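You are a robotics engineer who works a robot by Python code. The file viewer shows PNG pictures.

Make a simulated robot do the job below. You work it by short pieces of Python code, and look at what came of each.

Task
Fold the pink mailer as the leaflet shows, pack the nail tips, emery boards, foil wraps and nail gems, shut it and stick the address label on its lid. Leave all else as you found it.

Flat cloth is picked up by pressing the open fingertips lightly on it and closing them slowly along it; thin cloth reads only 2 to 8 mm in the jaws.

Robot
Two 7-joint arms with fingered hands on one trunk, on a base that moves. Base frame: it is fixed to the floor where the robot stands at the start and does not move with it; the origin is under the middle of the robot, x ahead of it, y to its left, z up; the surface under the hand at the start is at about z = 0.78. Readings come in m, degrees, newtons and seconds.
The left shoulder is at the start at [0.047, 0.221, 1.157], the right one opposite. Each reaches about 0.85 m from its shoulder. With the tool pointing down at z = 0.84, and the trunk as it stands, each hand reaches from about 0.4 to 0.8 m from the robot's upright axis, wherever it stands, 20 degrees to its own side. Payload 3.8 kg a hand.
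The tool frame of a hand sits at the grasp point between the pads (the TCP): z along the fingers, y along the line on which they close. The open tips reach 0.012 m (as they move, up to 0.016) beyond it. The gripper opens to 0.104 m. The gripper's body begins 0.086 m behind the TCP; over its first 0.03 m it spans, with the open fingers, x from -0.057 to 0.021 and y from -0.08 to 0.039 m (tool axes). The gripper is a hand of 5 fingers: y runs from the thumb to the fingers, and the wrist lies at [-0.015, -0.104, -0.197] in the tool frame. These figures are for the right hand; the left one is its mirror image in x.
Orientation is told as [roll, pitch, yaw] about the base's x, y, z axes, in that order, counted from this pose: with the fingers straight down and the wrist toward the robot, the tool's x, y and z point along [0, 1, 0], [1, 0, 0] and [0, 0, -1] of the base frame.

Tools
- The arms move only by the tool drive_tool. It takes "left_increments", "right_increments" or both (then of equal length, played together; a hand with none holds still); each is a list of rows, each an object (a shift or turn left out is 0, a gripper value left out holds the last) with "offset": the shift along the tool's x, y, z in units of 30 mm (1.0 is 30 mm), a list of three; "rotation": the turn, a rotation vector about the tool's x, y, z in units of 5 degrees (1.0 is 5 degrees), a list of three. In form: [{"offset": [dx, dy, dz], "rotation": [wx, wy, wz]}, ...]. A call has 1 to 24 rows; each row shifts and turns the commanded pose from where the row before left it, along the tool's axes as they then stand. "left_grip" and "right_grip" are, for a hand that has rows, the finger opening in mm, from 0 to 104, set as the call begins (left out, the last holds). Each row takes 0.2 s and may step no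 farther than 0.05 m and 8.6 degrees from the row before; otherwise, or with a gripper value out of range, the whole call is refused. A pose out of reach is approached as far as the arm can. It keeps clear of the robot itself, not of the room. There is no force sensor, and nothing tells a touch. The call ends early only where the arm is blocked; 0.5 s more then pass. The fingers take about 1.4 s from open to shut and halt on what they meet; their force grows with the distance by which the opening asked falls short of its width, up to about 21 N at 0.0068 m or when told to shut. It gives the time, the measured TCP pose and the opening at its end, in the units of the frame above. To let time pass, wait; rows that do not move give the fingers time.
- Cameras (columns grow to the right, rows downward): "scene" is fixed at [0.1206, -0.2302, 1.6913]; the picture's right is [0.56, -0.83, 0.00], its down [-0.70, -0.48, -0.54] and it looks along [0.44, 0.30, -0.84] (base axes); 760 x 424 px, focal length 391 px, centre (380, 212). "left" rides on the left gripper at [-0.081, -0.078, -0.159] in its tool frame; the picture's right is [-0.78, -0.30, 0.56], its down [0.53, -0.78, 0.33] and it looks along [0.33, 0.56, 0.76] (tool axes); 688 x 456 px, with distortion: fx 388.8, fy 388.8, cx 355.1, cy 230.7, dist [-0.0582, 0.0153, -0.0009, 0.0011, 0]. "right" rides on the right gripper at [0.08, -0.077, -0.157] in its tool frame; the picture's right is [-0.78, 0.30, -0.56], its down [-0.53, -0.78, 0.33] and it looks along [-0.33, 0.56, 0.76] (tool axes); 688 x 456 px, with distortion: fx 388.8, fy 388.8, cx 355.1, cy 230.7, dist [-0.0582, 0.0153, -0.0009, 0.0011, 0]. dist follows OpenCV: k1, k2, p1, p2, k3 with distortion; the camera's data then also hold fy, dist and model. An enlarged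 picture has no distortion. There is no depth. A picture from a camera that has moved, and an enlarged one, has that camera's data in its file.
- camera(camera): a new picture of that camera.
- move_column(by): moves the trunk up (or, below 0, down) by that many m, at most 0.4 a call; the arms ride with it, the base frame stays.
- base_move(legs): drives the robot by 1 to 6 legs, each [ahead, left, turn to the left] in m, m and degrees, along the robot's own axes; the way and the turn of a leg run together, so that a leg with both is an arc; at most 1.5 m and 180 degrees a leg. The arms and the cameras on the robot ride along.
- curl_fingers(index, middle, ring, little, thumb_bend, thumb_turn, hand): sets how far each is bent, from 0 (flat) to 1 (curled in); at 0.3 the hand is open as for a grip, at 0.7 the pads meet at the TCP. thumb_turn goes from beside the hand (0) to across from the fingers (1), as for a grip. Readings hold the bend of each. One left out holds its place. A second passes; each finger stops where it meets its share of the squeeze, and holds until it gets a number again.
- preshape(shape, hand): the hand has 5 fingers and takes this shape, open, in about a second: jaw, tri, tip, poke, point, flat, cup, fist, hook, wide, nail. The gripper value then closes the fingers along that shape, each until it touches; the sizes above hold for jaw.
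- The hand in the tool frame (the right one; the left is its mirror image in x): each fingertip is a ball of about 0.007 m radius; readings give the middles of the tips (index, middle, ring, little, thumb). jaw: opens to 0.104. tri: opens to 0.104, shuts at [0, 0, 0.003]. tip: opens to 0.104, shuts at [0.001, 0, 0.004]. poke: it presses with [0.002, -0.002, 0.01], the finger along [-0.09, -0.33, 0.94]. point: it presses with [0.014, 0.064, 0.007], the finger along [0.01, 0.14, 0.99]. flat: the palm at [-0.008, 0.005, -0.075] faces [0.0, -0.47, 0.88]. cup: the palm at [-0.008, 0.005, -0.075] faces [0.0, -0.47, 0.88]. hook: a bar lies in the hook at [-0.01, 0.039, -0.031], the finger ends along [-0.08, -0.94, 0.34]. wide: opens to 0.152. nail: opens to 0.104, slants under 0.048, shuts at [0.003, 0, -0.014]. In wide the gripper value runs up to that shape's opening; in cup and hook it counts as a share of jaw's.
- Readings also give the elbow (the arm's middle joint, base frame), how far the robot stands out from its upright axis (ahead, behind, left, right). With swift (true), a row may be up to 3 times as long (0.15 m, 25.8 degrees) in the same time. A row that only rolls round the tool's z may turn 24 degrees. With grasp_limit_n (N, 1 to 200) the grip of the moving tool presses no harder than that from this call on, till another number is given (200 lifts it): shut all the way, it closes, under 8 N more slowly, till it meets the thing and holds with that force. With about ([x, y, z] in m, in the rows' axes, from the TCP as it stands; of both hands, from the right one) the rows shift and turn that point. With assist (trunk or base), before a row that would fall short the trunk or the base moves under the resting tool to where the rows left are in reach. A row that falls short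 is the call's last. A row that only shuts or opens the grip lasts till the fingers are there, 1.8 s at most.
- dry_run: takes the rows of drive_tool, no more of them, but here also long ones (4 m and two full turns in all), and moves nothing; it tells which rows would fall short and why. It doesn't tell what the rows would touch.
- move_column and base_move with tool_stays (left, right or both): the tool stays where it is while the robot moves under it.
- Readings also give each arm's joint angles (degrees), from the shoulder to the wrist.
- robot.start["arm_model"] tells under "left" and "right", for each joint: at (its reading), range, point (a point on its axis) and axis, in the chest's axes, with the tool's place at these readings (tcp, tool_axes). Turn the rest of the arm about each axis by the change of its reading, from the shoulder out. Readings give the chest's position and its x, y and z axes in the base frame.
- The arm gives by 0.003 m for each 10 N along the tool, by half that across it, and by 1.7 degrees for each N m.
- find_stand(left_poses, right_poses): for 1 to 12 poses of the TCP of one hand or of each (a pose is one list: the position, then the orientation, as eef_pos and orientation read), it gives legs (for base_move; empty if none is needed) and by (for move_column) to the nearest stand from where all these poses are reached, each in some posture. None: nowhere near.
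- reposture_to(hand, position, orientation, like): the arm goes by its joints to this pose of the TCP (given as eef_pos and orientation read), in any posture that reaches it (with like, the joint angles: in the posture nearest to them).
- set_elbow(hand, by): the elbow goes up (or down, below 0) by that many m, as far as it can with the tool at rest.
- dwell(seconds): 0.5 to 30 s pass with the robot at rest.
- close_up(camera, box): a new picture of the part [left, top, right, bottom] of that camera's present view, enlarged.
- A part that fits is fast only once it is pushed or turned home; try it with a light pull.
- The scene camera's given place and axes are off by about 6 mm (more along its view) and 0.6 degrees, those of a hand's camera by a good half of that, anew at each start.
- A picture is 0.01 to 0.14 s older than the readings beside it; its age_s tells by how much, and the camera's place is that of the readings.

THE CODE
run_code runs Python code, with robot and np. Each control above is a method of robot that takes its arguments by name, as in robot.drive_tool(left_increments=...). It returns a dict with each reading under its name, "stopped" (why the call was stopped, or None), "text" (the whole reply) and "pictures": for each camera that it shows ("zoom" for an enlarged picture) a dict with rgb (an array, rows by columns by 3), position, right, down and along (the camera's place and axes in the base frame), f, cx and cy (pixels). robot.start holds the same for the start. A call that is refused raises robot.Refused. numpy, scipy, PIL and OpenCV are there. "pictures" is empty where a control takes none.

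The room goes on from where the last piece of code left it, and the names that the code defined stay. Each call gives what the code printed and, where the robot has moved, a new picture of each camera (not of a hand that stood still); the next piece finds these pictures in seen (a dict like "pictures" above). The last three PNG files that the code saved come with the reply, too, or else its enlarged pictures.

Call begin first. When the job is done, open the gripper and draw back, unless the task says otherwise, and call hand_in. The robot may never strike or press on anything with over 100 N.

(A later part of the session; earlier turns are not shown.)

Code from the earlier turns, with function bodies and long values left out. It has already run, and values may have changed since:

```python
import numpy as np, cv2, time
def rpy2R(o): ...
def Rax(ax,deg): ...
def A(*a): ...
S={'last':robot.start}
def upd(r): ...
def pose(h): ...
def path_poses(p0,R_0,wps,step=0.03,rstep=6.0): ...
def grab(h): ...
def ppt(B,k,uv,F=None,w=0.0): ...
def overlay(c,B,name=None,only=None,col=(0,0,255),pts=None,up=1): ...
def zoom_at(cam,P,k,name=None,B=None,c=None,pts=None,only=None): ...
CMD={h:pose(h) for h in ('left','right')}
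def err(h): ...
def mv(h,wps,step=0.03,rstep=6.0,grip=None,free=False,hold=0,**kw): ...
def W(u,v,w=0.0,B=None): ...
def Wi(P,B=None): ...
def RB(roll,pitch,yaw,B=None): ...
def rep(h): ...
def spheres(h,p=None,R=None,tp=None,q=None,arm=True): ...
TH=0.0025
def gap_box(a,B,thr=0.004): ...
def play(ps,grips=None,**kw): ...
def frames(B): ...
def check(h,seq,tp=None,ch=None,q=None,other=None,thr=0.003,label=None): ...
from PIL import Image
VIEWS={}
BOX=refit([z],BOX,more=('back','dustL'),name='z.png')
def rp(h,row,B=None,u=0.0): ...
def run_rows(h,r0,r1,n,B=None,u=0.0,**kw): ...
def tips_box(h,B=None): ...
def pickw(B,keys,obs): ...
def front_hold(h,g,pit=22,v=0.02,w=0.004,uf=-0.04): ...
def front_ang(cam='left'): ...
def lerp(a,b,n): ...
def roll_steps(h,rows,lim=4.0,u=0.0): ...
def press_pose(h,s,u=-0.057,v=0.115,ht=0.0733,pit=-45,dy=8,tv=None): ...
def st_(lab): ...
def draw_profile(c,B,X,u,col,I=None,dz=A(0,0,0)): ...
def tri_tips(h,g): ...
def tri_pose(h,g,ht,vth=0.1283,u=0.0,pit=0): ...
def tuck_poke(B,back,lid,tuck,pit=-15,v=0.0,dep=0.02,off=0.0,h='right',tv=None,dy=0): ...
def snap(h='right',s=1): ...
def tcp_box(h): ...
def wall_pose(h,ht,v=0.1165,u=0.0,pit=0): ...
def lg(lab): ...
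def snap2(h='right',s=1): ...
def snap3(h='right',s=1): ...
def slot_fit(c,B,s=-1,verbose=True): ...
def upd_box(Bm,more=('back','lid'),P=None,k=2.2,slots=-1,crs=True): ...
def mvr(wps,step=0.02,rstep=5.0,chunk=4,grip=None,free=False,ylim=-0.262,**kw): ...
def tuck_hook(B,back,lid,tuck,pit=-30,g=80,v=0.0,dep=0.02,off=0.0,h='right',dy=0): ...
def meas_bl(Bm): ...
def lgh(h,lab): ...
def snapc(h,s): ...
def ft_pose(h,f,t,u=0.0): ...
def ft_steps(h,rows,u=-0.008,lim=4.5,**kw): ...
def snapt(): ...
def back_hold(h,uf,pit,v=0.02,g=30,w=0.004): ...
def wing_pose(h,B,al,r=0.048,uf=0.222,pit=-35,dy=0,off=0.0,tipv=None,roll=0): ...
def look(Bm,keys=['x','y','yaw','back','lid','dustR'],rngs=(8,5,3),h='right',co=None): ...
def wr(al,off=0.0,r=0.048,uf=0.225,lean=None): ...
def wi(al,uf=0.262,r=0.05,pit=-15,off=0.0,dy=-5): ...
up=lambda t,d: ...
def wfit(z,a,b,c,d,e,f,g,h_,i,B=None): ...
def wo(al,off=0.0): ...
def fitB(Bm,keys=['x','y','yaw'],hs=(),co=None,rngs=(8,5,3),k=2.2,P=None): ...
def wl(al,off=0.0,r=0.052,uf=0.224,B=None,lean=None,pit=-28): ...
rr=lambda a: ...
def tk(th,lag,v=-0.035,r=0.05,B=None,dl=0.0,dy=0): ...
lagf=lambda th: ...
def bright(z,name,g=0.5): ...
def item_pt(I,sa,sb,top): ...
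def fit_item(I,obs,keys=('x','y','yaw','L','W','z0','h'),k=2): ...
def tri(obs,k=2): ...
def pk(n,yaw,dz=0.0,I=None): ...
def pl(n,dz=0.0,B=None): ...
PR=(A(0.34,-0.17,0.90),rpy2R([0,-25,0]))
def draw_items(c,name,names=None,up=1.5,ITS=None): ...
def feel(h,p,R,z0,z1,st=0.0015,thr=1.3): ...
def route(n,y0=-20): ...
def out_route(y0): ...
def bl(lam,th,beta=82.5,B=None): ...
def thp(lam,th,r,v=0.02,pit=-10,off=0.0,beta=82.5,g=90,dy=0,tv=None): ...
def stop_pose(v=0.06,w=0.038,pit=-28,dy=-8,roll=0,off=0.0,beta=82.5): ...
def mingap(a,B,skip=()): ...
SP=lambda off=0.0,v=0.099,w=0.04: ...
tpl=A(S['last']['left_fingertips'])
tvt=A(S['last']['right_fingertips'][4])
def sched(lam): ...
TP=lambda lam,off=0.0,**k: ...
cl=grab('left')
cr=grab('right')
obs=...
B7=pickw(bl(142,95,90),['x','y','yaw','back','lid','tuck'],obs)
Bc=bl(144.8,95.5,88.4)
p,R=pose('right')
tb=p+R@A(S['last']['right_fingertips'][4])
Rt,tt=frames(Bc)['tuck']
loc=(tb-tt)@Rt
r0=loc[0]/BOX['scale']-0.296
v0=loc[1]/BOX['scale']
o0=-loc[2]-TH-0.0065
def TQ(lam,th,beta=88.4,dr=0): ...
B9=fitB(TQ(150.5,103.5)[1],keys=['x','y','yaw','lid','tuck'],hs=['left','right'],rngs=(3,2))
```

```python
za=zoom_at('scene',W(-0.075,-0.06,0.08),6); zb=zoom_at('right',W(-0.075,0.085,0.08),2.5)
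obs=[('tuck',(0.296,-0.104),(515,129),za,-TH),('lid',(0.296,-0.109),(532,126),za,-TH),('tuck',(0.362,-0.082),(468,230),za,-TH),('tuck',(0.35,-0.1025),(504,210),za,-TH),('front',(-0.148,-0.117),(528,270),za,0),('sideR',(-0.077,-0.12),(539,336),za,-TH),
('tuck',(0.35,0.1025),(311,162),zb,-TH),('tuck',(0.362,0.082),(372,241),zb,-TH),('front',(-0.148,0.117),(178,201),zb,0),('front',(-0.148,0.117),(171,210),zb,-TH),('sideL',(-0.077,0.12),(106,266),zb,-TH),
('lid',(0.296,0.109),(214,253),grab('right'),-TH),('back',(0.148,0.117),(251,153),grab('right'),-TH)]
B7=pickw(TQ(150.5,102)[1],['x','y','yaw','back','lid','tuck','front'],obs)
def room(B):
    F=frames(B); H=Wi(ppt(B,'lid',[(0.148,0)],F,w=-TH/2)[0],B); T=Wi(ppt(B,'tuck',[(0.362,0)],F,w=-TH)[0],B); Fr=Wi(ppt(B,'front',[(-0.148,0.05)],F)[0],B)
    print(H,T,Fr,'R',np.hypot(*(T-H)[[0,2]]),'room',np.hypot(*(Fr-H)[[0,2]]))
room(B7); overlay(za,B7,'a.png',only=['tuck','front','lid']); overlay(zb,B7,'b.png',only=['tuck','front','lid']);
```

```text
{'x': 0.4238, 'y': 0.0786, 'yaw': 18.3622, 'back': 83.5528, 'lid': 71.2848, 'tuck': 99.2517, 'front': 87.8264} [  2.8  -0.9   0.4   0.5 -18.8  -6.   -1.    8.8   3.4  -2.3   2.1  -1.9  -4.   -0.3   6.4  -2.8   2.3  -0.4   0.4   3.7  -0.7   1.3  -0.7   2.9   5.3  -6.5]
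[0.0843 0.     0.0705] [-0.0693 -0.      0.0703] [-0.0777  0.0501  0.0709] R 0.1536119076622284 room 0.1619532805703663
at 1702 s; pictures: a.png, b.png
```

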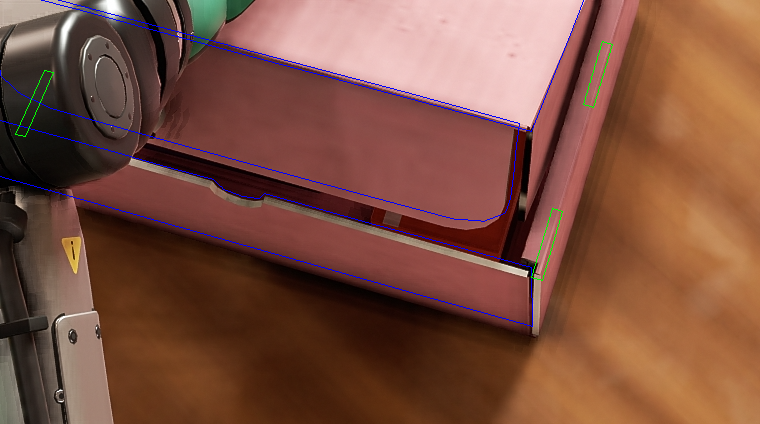

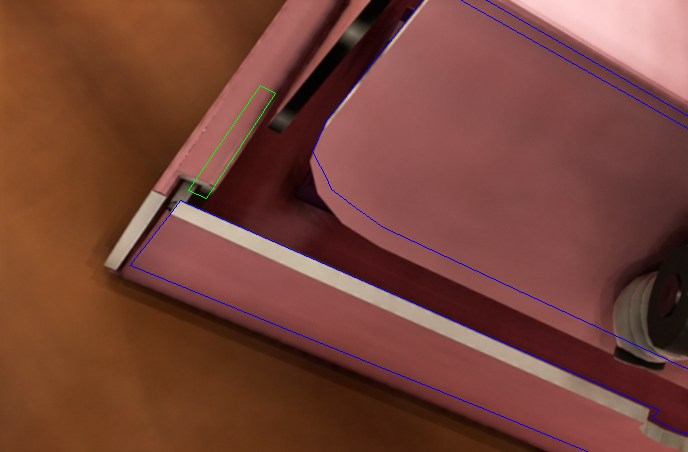

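```python
cl=grab('left')
obs2=obs+[('back',(0.148,0.117),(345,137),cl,-TH),('sideL',(0.077,0.12),(396,250),cl,-TH),('sideL',(-0.077,0.12),(607,126),cl,-TH),('back',(0.148,-0.117),(279,91),cl,-TH)]*2
B7=pickw(dict(B9,tuck=102),['tuck'],obs[:4]+obs[6:8]); room(B7)
overlay(cl,B7,'c.png',only=['tuck','front','lid','back','dustL','sideL'],up=1.5)
overlay(za,B7,'a.png',only=['tuck','front','lid']); overlay(zb,B7,'b.png',only=['tuck','front','lid']);
```

```text
{'tuck': 101.3818} [ -2.6 -21.3  -4.7 -20.2 -27.3 -15.   -8.1  -2.6  -7.4  -2.2   8.7   3.7]
[ 0.0782 -0.      0.0709] [-0.0724 -0.      0.0851] [-0.0749  0.0501  0.0709] R 0.15124892792677816 room 0.15312582264874347
at 1702 s; pictures: c.png, a.png, b.png
```

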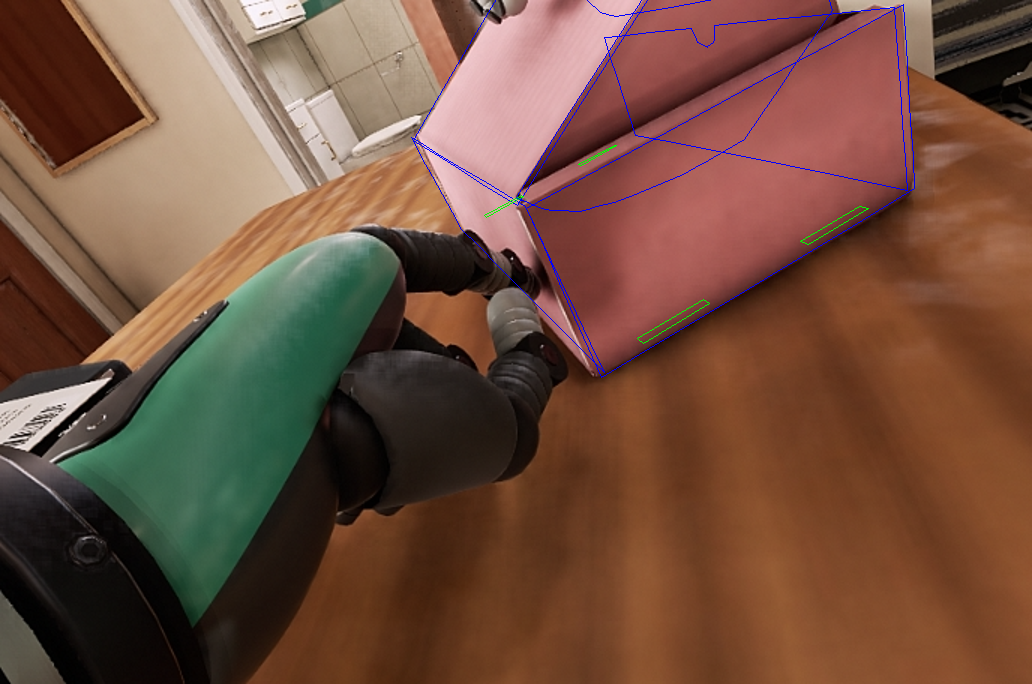

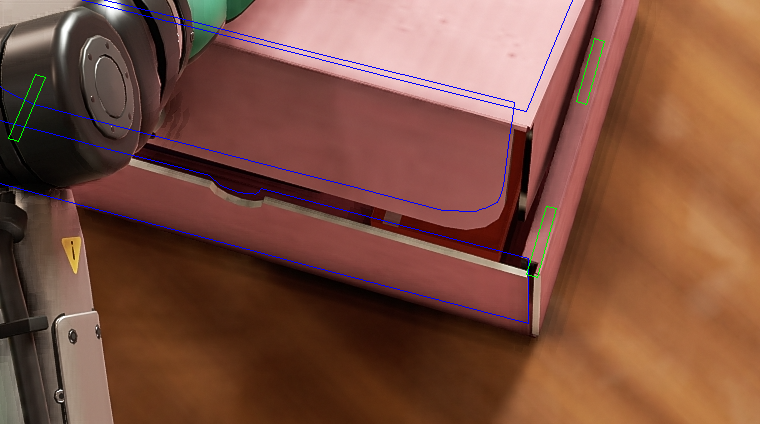

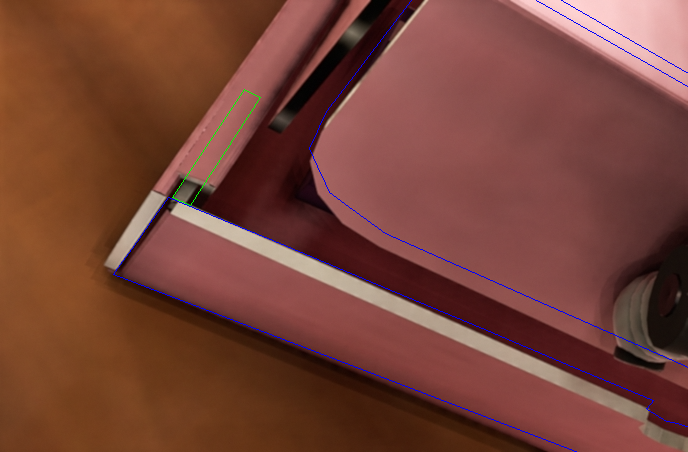

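```python
tpr=A(S['last']['right_fingertips'])
for l in (152,154,156,158,160): 
    tg,B=TQ(l,105.5); print(l,gap_box(spheres('right',*tg,tp=tpr,arm=False),dict(B,tuck=102.5),0.012))
play({'right':[TQ(l,t)[0] for l,t in ((150.5,104.5),(151,105.5),(152,105.5),(153,105.5),(154,105.5),(155,105.5),(156,105.5),(157,105.5))]}); rep('right')
zoom_at('scene',W(-0.075,-0.06,0.08),6,'a.png'); zoom_at('right',W(-0.075,0.085,0.08),2.5,'b.png'); Image.fromarray(grab('left')['rgb']).save('c.png')
```

```text
152 ['lid:thumb2(in) 10', 'tuck:thumb3(out) -1']
154 ['lid:thumb2(in) 9', 'tuck:thumb3(out) -1']
156 ['lid:thumb2(in) 8', 'tuck:thumb3(out) -1']
158 ['front:thumb3(in) 11', 'lid:thumb2(in) 6', 'tuck:thumb3(out) -1']
160 ['front:thumb3(in) 6', 'lid:middle3(out) 3', 'tuck:thumb3(out) -1']
right err mm [-1.4 -1.3 -0.7] deg [-0.1  0.2  0.2] bend [0.35, 0.35, 0.35, 0.36, 0.37, 0.98] J [54.3, 24.0, -59.1, 107.2, 32.3, -66.5, 28.8] elb [0.0288, -0.1663, 0.9766]
at 1704 s; pictures: scene, right, a.png, b.png, c.png
```

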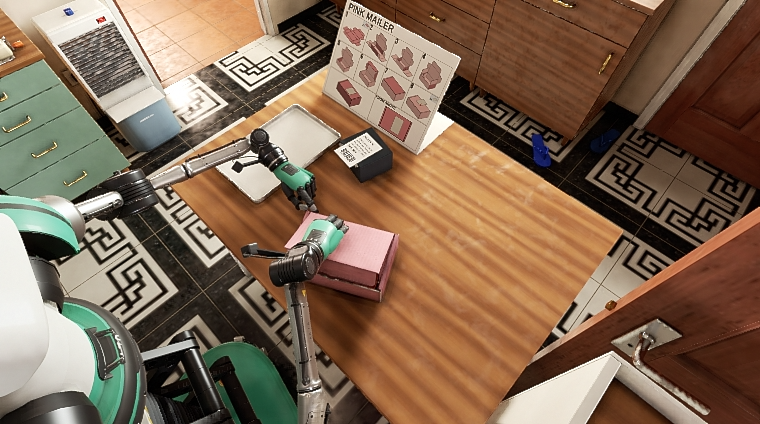

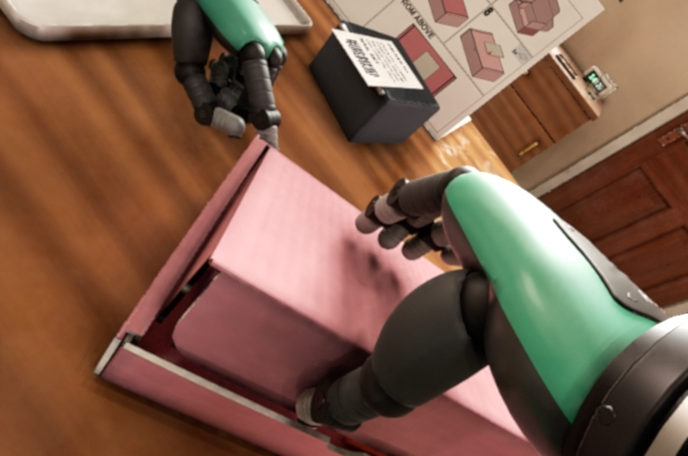

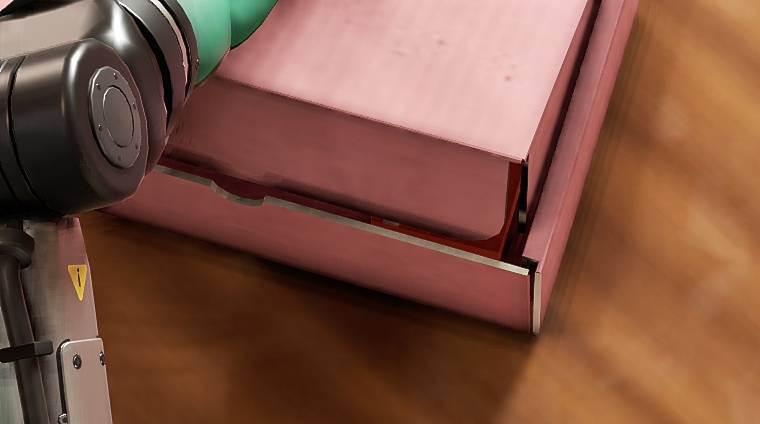

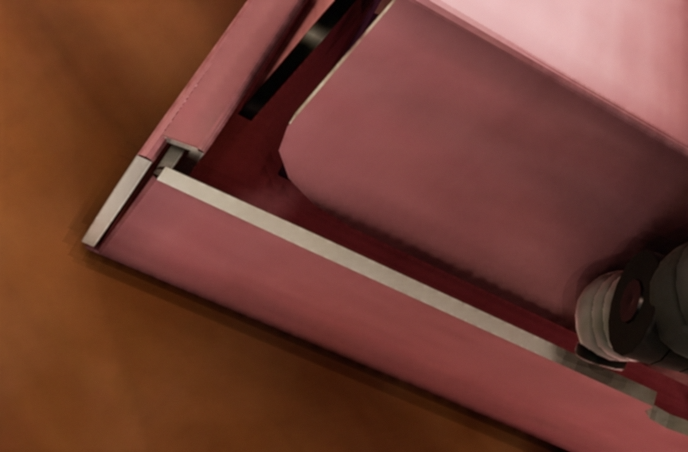

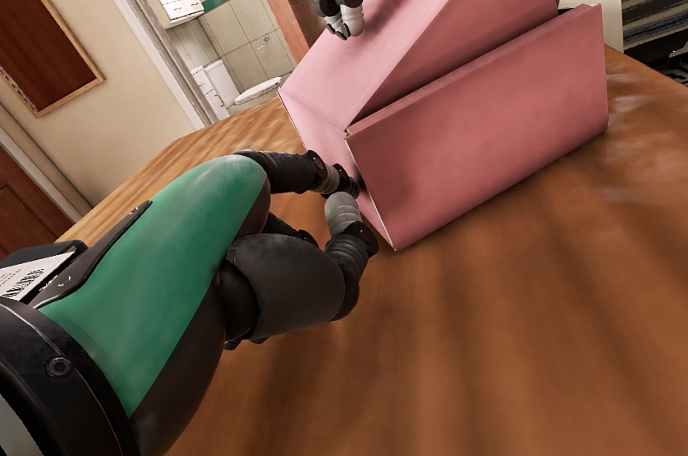

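```python
play({'right':[TQ(l,t)[0] for l,t in ((158,105),(159,104.5),(160,104))]})
def tips_uvw(h='right'):
    p,R=pose(h); return np.array([Wi(x) for x in A(S['last'][h+'_fingertips'])@R.T+p])
print(tips_uvw().round(4))
c=CMD['right']; tb=c[0]+c[1]@tvt
def pitched(pit): R=RB(0,pit,0); return (tb-R@tvt,R)
for pit in (-8,-7,-6): print(pit,gap_box(spheres('right',*pitched(pit),tp=tpr,arm=False),bl(160,101,88.4),0.012))
play({'right':[pitched(x) for x in (-9,-8,-7,-6.5)]}); rep('right'); print(tips_uvw().round(4))
Image.fromarray(grab('left')['rgb']).save('a.png')
upd(robot.curl_fingers(hand='right',thumb_bend=0.17)); print(tips_uvw().round(4))
zoom_at('scene',W(-0.04,-0.03,0.08),4.5,'b.png'); Image.fromarray(grab('left')['rgb']).save('c.png')
```

```text
[[ 0.0273  0.0408  0.1011]
 [ 0.0273  0.0241  0.1009]
 [ 0.0279  0.0084  0.1054]
 [ 0.0235 -0.0085  0.1214]
 [-0.0758  0.0348  0.0843]]
-8 ['front:thumb3(in) 6', 'lid:middle3(out) -0', 'tuck:thumb3(out) -1']
-7 ['front:thumb3(in) 6', 'lid:middle3(out) -2', 'tuck:thumb3(out) -1']
-6 ['front:thumb3(in) 6', 'lid:middle3(out) -3', 'tuck:thumb3(out) -1']
right err mm [-1.4 -0.   1.6] deg [-0.2 -0.5  0.4] bend [0.35, 0.35, 0.35, 0.36, 0.36, 0.98] J [55.1, 22.7, -59.7, 105.2, 33.5, -68.5, 27.9] elb [0.0343, -0.1621, 0.9786]
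[[ 0.0276  0.0406  0.0969]
 [ 0.0287  0.0237  0.0988]
 [ 0.0285  0.0082  0.1015]
 [ 0.025  -0.0085  0.1179]
 [-0.0763  0.0343  0.0856]]
[[ 0.028   0.0406  0.0969]
 [ 0.0305  0.0236  0.0963]
 [ 0.0297  0.0081  0.0995]
 [ 0.0282 -0.0093  0.1171]
 [-0.092   0.0323  0.0877]]
at 1708 s; pictures: scene, right, a.png, b.png, c.png
```

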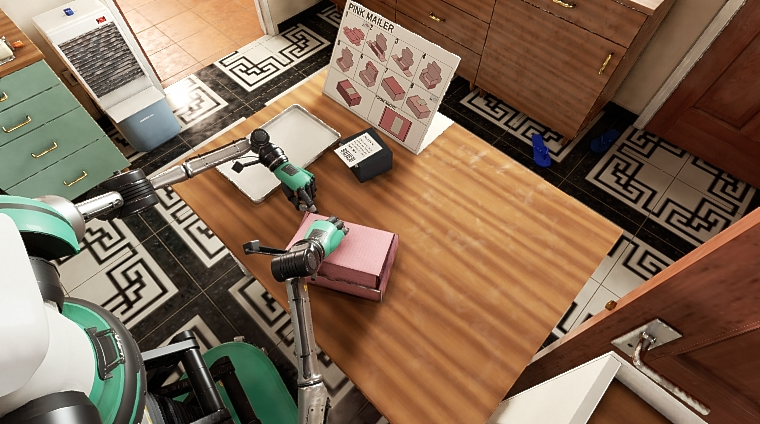

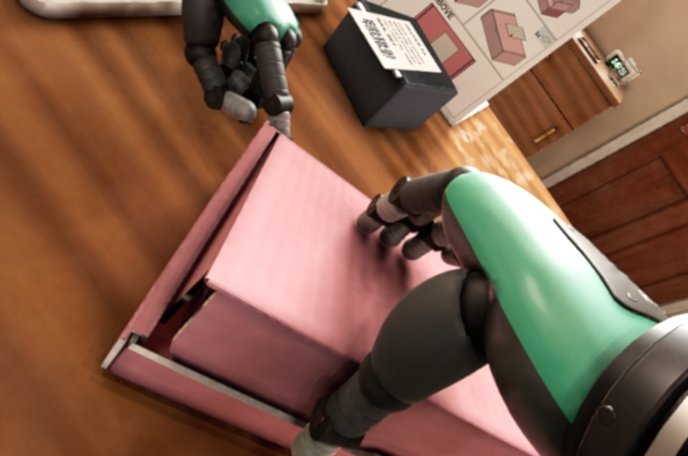

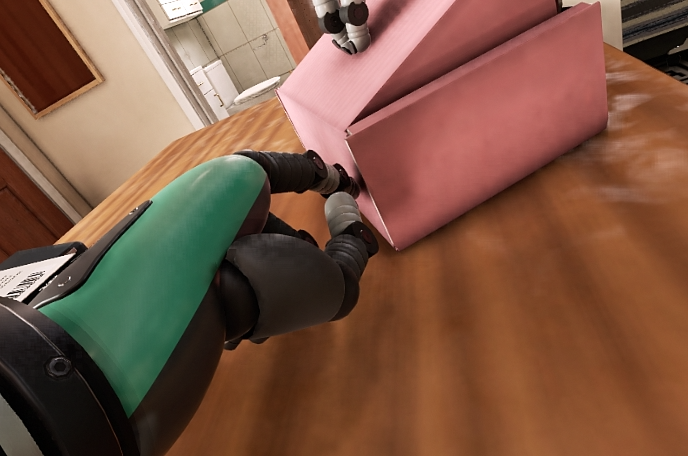

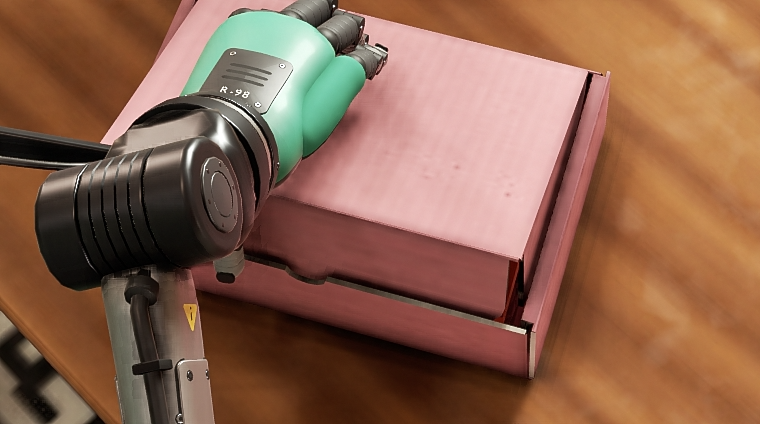

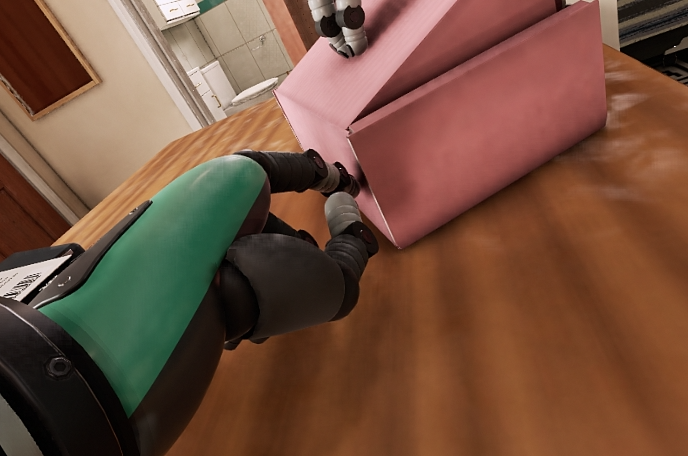

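```python
c=CMD['right']; Rz=Rax('z',BOX['yaw'])
for du,dw in ((-0.001,-0.004),(-0.002,-0.008),(-0.003,-0.012),(-0.003,-0.015),(-0.003,-0.017),(-0.003,-0.019)):
    mv('right',(c[0]+Rz@A(du,0,dw),c[1]),step=0.002); t=tips_uvw(); print(dw,err('right')[0].round(1),t[[0,1,2,4]][:,[0,2]].round(4).tolist())
    if err('right')[0][2]>4.5: break
zoom_at('scene',W(-0.03,-0.02,0.06),4.0,'a.png'); Image.fromarray(grab('left')['rgb']).save('b.png')
```

```text
-0.004 [-0.3  0.6  3.2] [[0.0287, 0.0951], [0.0295, 0.0961], [0.0287, 0.0993], [-0.0917, 0.0859]]
-0.008 [-0.6  0.8  1. ] [[0.0269, 0.0902], [0.0283, 0.09], [0.0275, 0.0932], [-0.093, 0.0796]]
-0.012 [-0.7  0.3  1.7] [[0.026, 0.0851], [0.0271, 0.0864], [0.0263, 0.0897], [-0.0942, 0.0766]]
-0.015 [-1.  -0.3  1.9] [[0.0256, 0.0822], [0.0266, 0.0835], [0.0258, 0.0868], [-0.0947, 0.0739]]
-0.017 [-1.1  0.1  1.4] [[0.0256, 0.0797], [0.0266, 0.081], [0.0258, 0.0843], [-0.0946, 0.0714]]
-0.019 [-1.5 -0.7  2.1] [[0.025, 0.0784], [0.026, 0.0798], [0.0252, 0.083], [-0.0953, 0.0701]]
at 1712 s; pictures: scene, right, left, a.png, b.png
```

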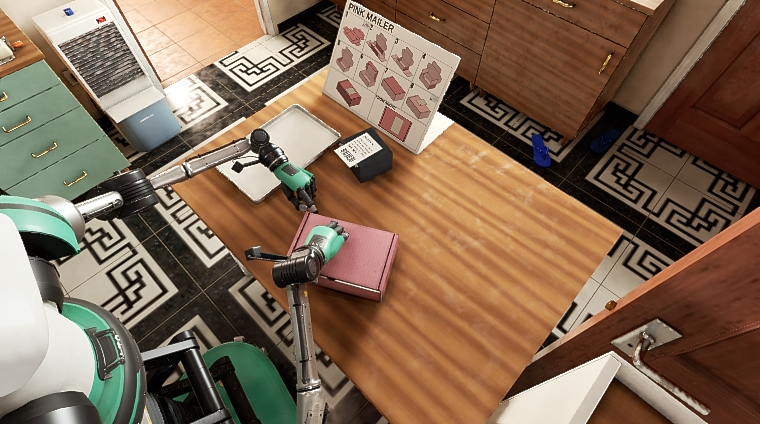

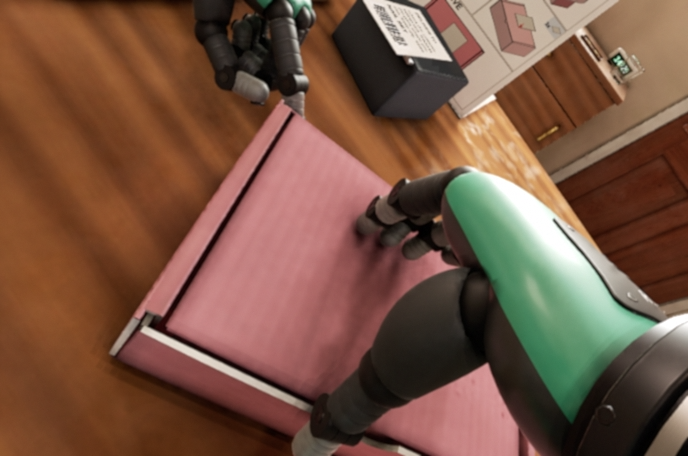

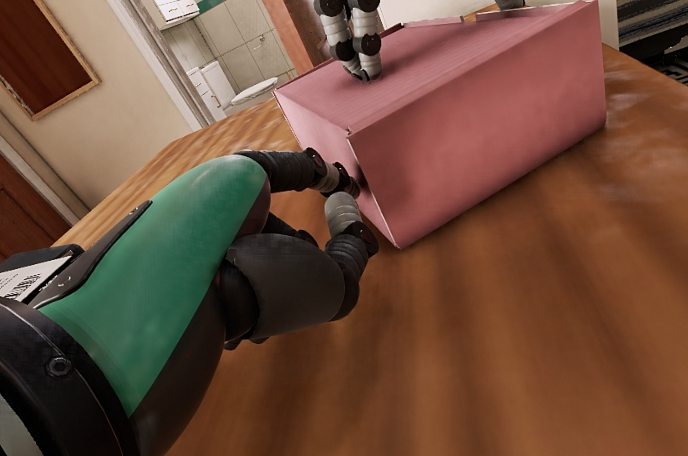

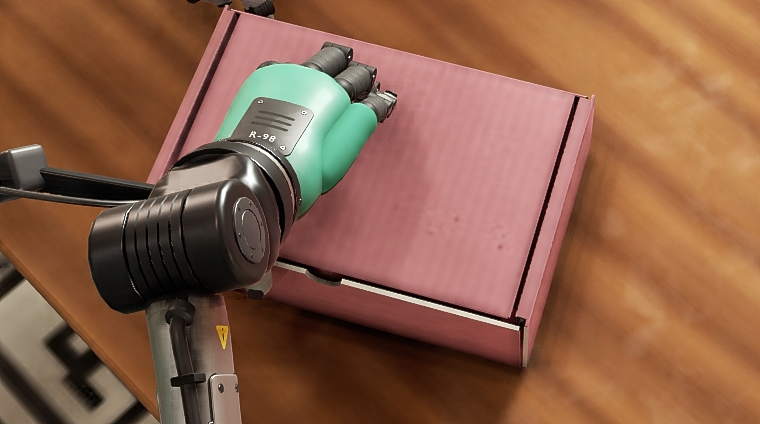

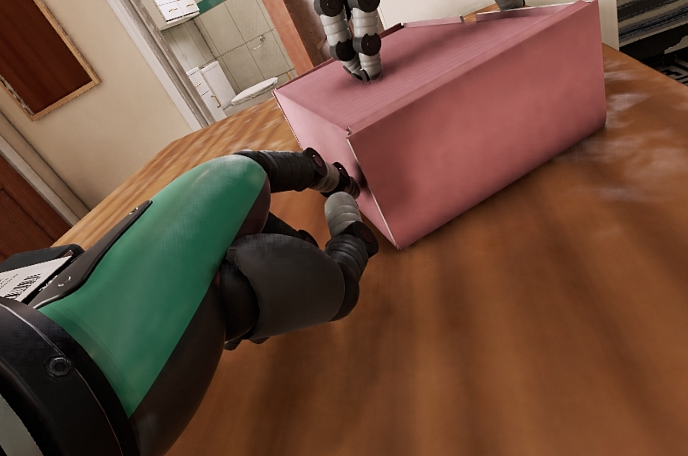

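```python
c=CMD['right']; mv('right',up(c,0.012),step=0.002); mv('right',up(CMD['right'],0.04),step=0.008,free=True)
upd(robot.dwell(seconds=2.0))
Image.fromarray(grab('left')['rgb']).save('b.png'); zoom_at('left',W(-0.04,0.03,0.075),3,'c.png')
zoom_at('scene',W(-0.03,-0.02,0.06),4.0,'a.png');
```

```text
at 1717 s; pictures: scene, right, b.png, c.png, a.png
```

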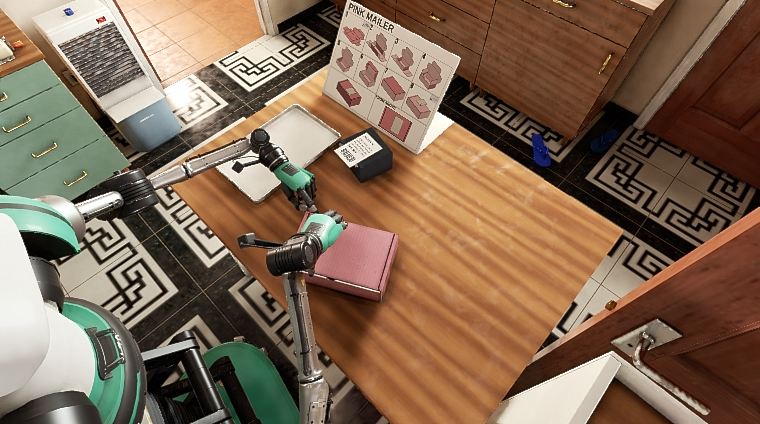

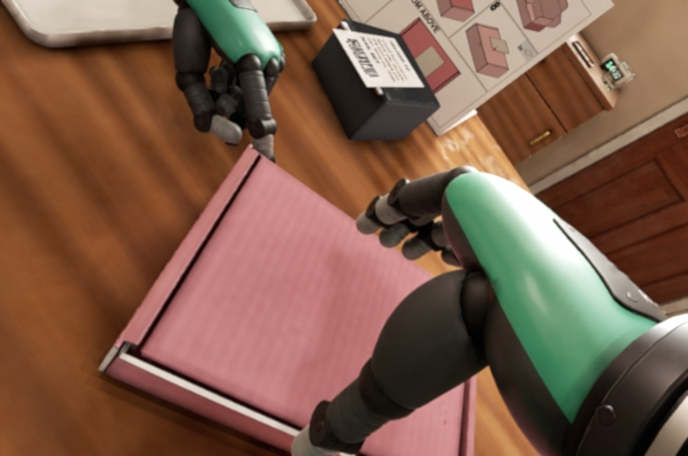

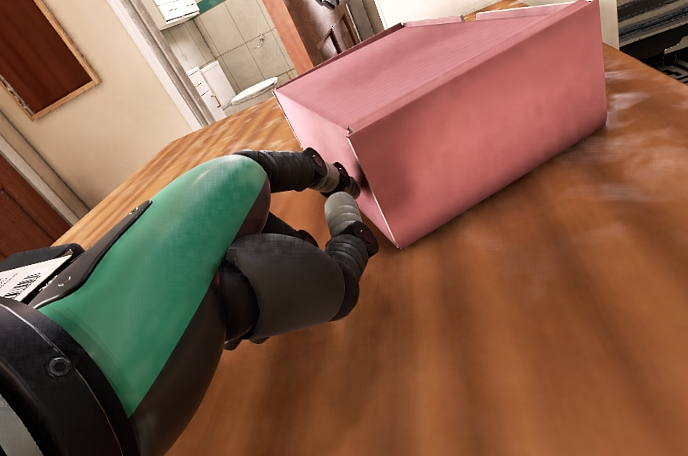

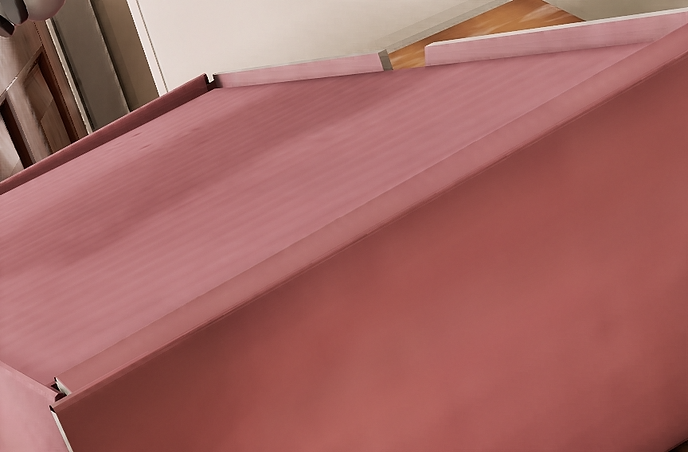

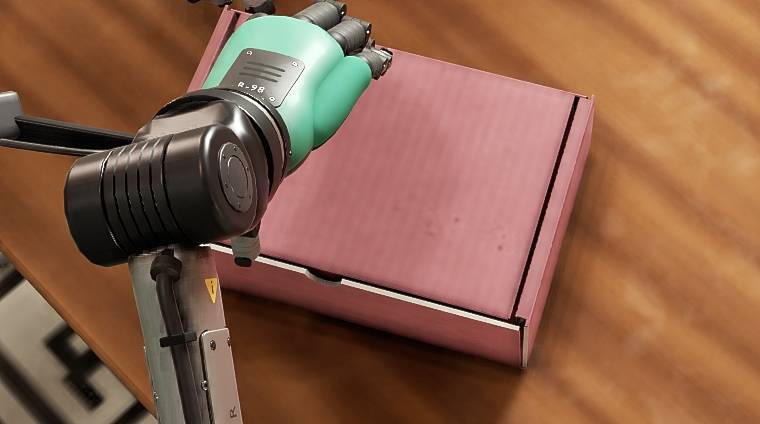

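```python
mv('left',SP(0.02),step=0.006); s1=SP(0.02); mv('left',(s1[0]+Rz@A(0.0,0.05,0.06),s1[1]),step=0.015,free=True)
c=CMD['right']; mvr([(W(-0.04,-0.10,0.15),RB(0,-15,-5)),PR],step=0.025,free=True)
lv=(A(0.50,0.33,0.93),rpy2R([0,-30,-35]))
check('left',[(i,p,None) for i,p in enumerate(path_poses(*CMD['left'],[lv],0.04,15))],tp=tpl,thr=0.012)
mv('left',lv,step=0.02,rstep=4,free=True)
VIEWS['L3']=grab('left'); VIEWS['L3label']=zoom_at('left',A(0.68,0.21,0.84),2.2); Image.fromarray(VIEWS['L3label']['rgb']).resize((1376,912),Image.BICUBIC).save('a.png')
VIEWS['S_label']=zoom_at('scene',A(0.685,0.21,0.85),6); Image.fromarray(VIEWS['S_label']['rgb']).resize((1520,848),Image.BICUBIC).save('b.png')
VIEWS['S_box']=zoom_at('scene',W(0,0,0.05),4.2); Image.fromarray(VIEWS['S_box']['rgb']).resize((1520,848),Image.BICUBIC).save('c.png')
```

```text
elbow lowered -0.2667 -> [-0.1432, -0.2377, 0.9791]
elbow min y -0.2667 [-0.1625, -0.2411, 0.9839]
0 [ 28.  53. -15.  80. 114. -67. -61.]  elb [0.18 0.6  1.  ]  [] 
1 [ 14.  60.  -7.  97. 109. -47. -48.]  elb [0.14 0.63 1.01]  [] 
2 [  1.  63.   3. 110.  87. -33. -23.]  elb [0.11 0.65 1.02]  [] 
3 [ -2.  48.  11. 121.  50. -42.   2.]  elb [0.09 0.62 0.96]  []
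at 1729 s; pictures: scene, right, left, a.png, b.png, c.png
```

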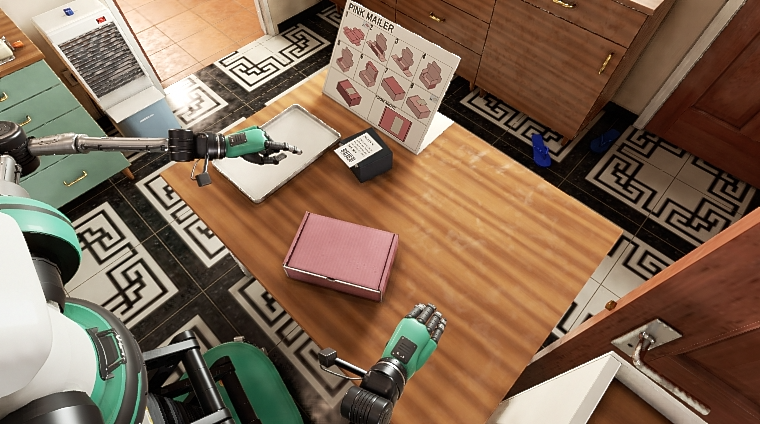

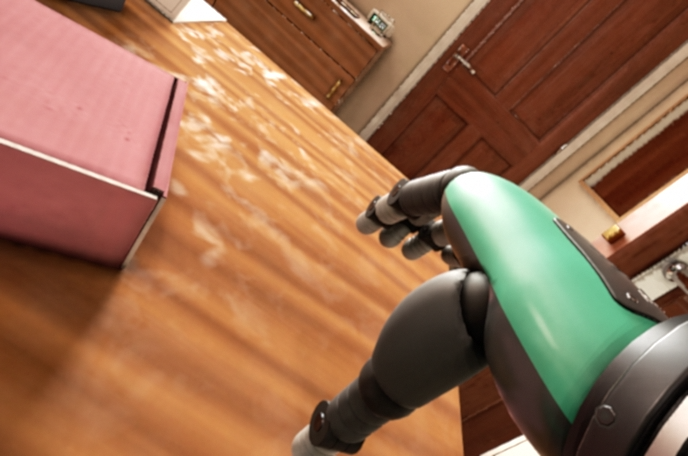

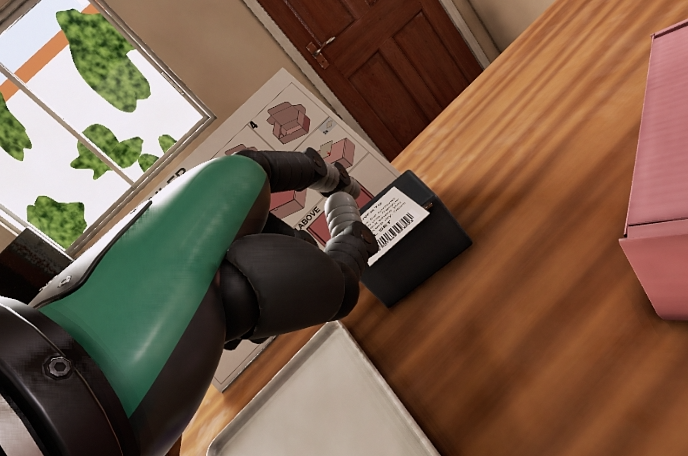

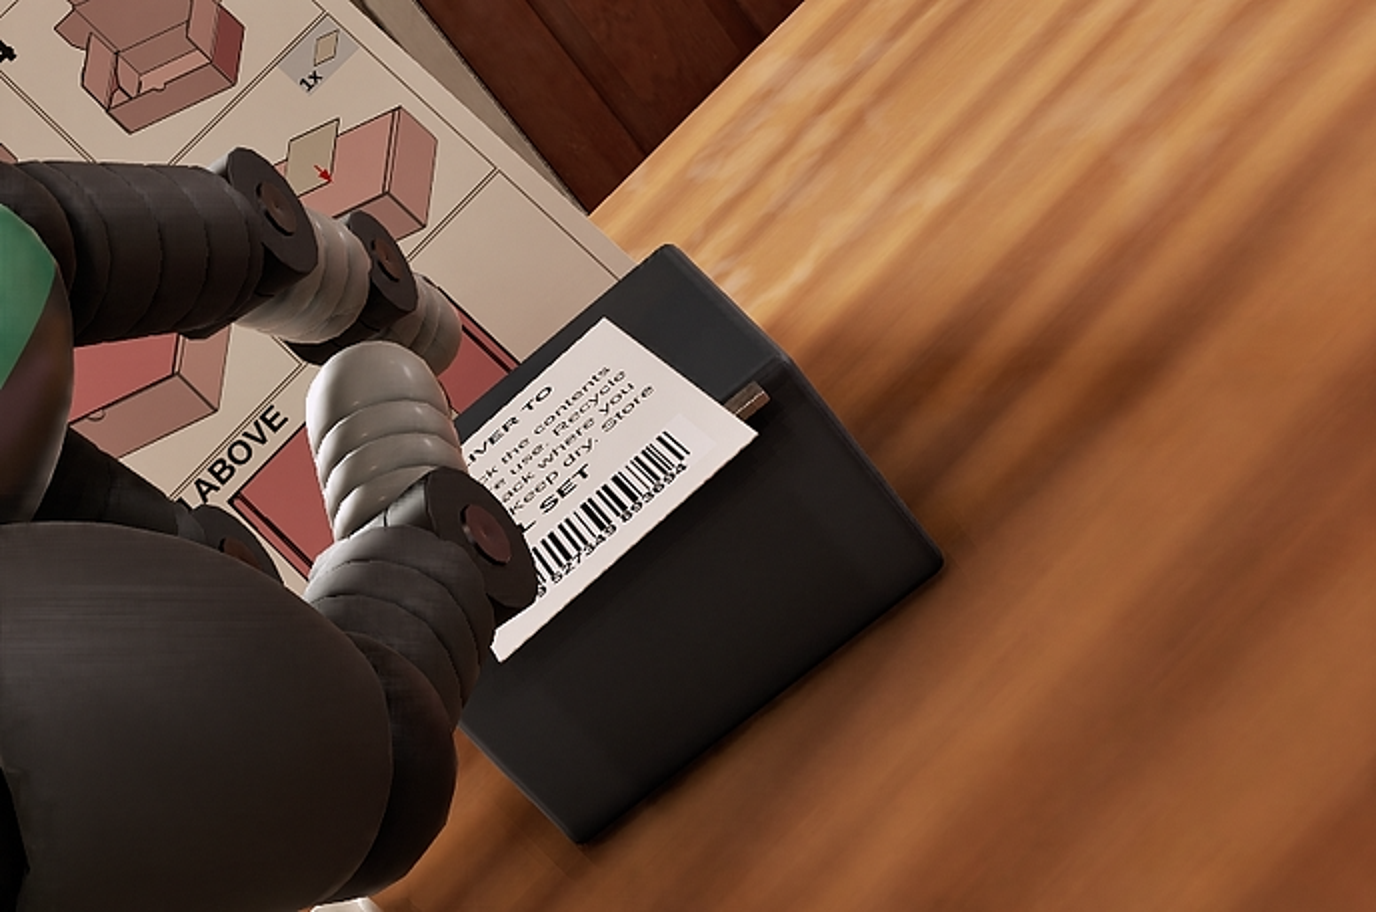

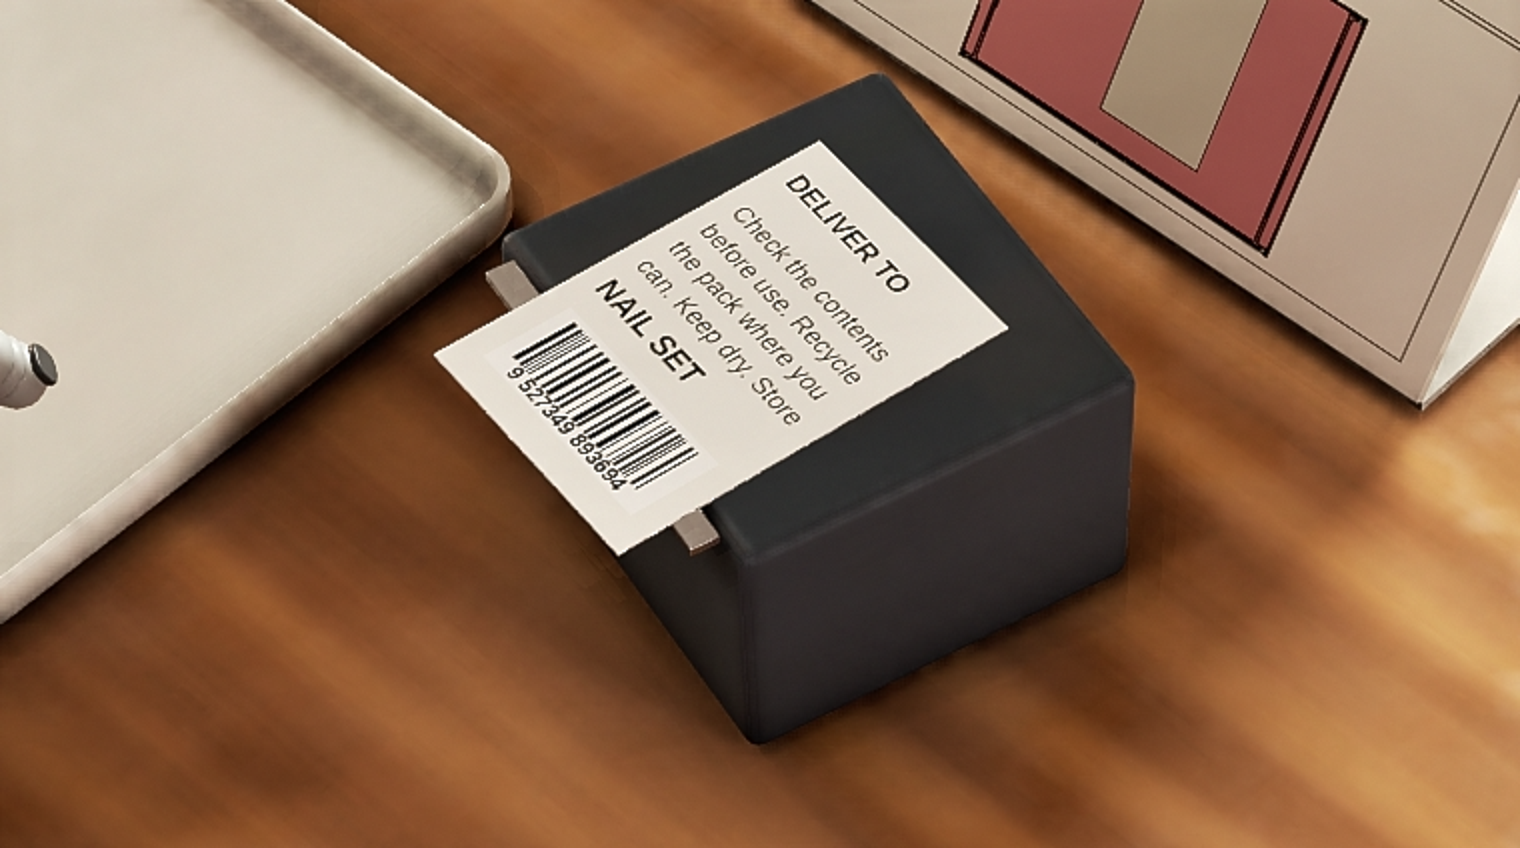

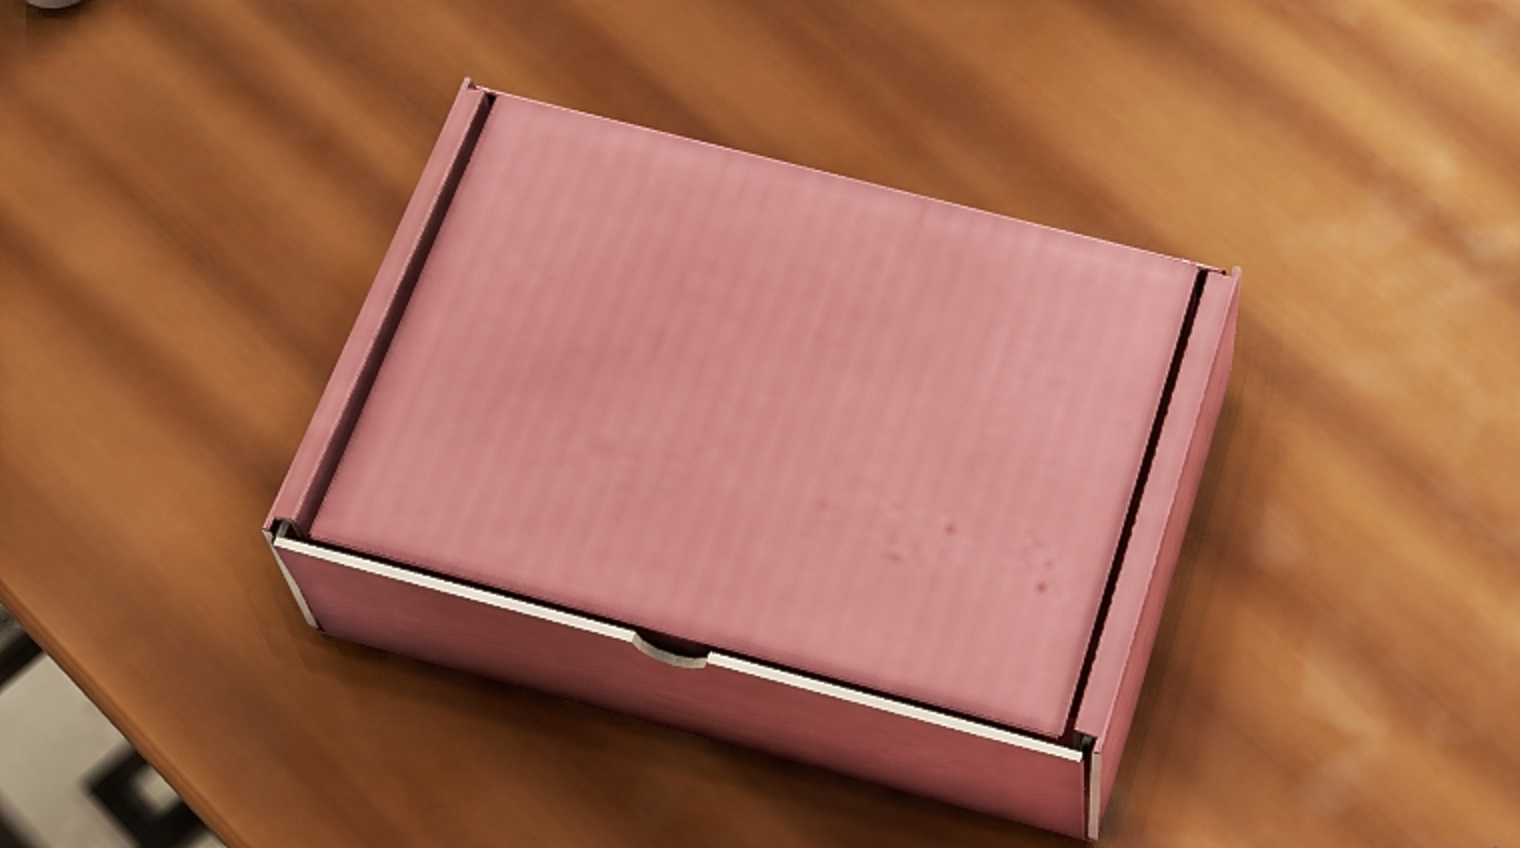

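```python
SL,L3=VIEWS['S_label'],VIEWS['L3label']
pts={'fr':[(SL,(1008,328)),(L3,(603,318))],'nr':[(SL,(619,555)),(L3,(758,434))],'nl':[(SL,(433,355)),(L3,(500,662))],'bar_r':[(SL,(693,549)),(L3,(766,398))],'d_nr':[(SL,(745,555)),(L3,(788,355))],'d_nrb':[(SL,(757,743)),(L3,(943,567))],'d_fr':[(SL,(1133,378)),(L3,(668,245))]}
for k_,o in pts.items(): print(k_,*tri(o))
for n,k_ in zip('ab',['L1label','L2label']):
    c=VIEWS[k_]; Image.fromarray(c['rgb']).resize((1376,912),Image.BICUBIC).save(n+'.png'); print(k_,c['position'],c['f'])
```

```text
fr [0.7405 0.1773 0.8537] [-0.1 -0.4  0.5  0. ]
nr [0.6332 0.2123 0.8534] [-0.  -0.5  0.5  0.1]
nl [0.6563 0.2845 0.8533] [-0. -0.  0.  0.]
bar_r [0.645  0.2    0.8514] [ 0.   0.5 -0.5 -0.1]
d_nr [0.6487 0.1877 0.853 ] [ 0.1  2.2 -2.1 -0.3]
d_nrb [0.6499 0.1886 0.7796] [-0.   0.6 -0.6 -0.1]
d_fr [0.7459 0.1452 0.8516] [-0.  -0.1  0.1  0. ]
L1label [0.1105 0.2296 1.0606] 1917.9
L2label [0.2195 0.4358 1.027 ] 1668.2
at 1729 s; pictures: a.png, b.png
```

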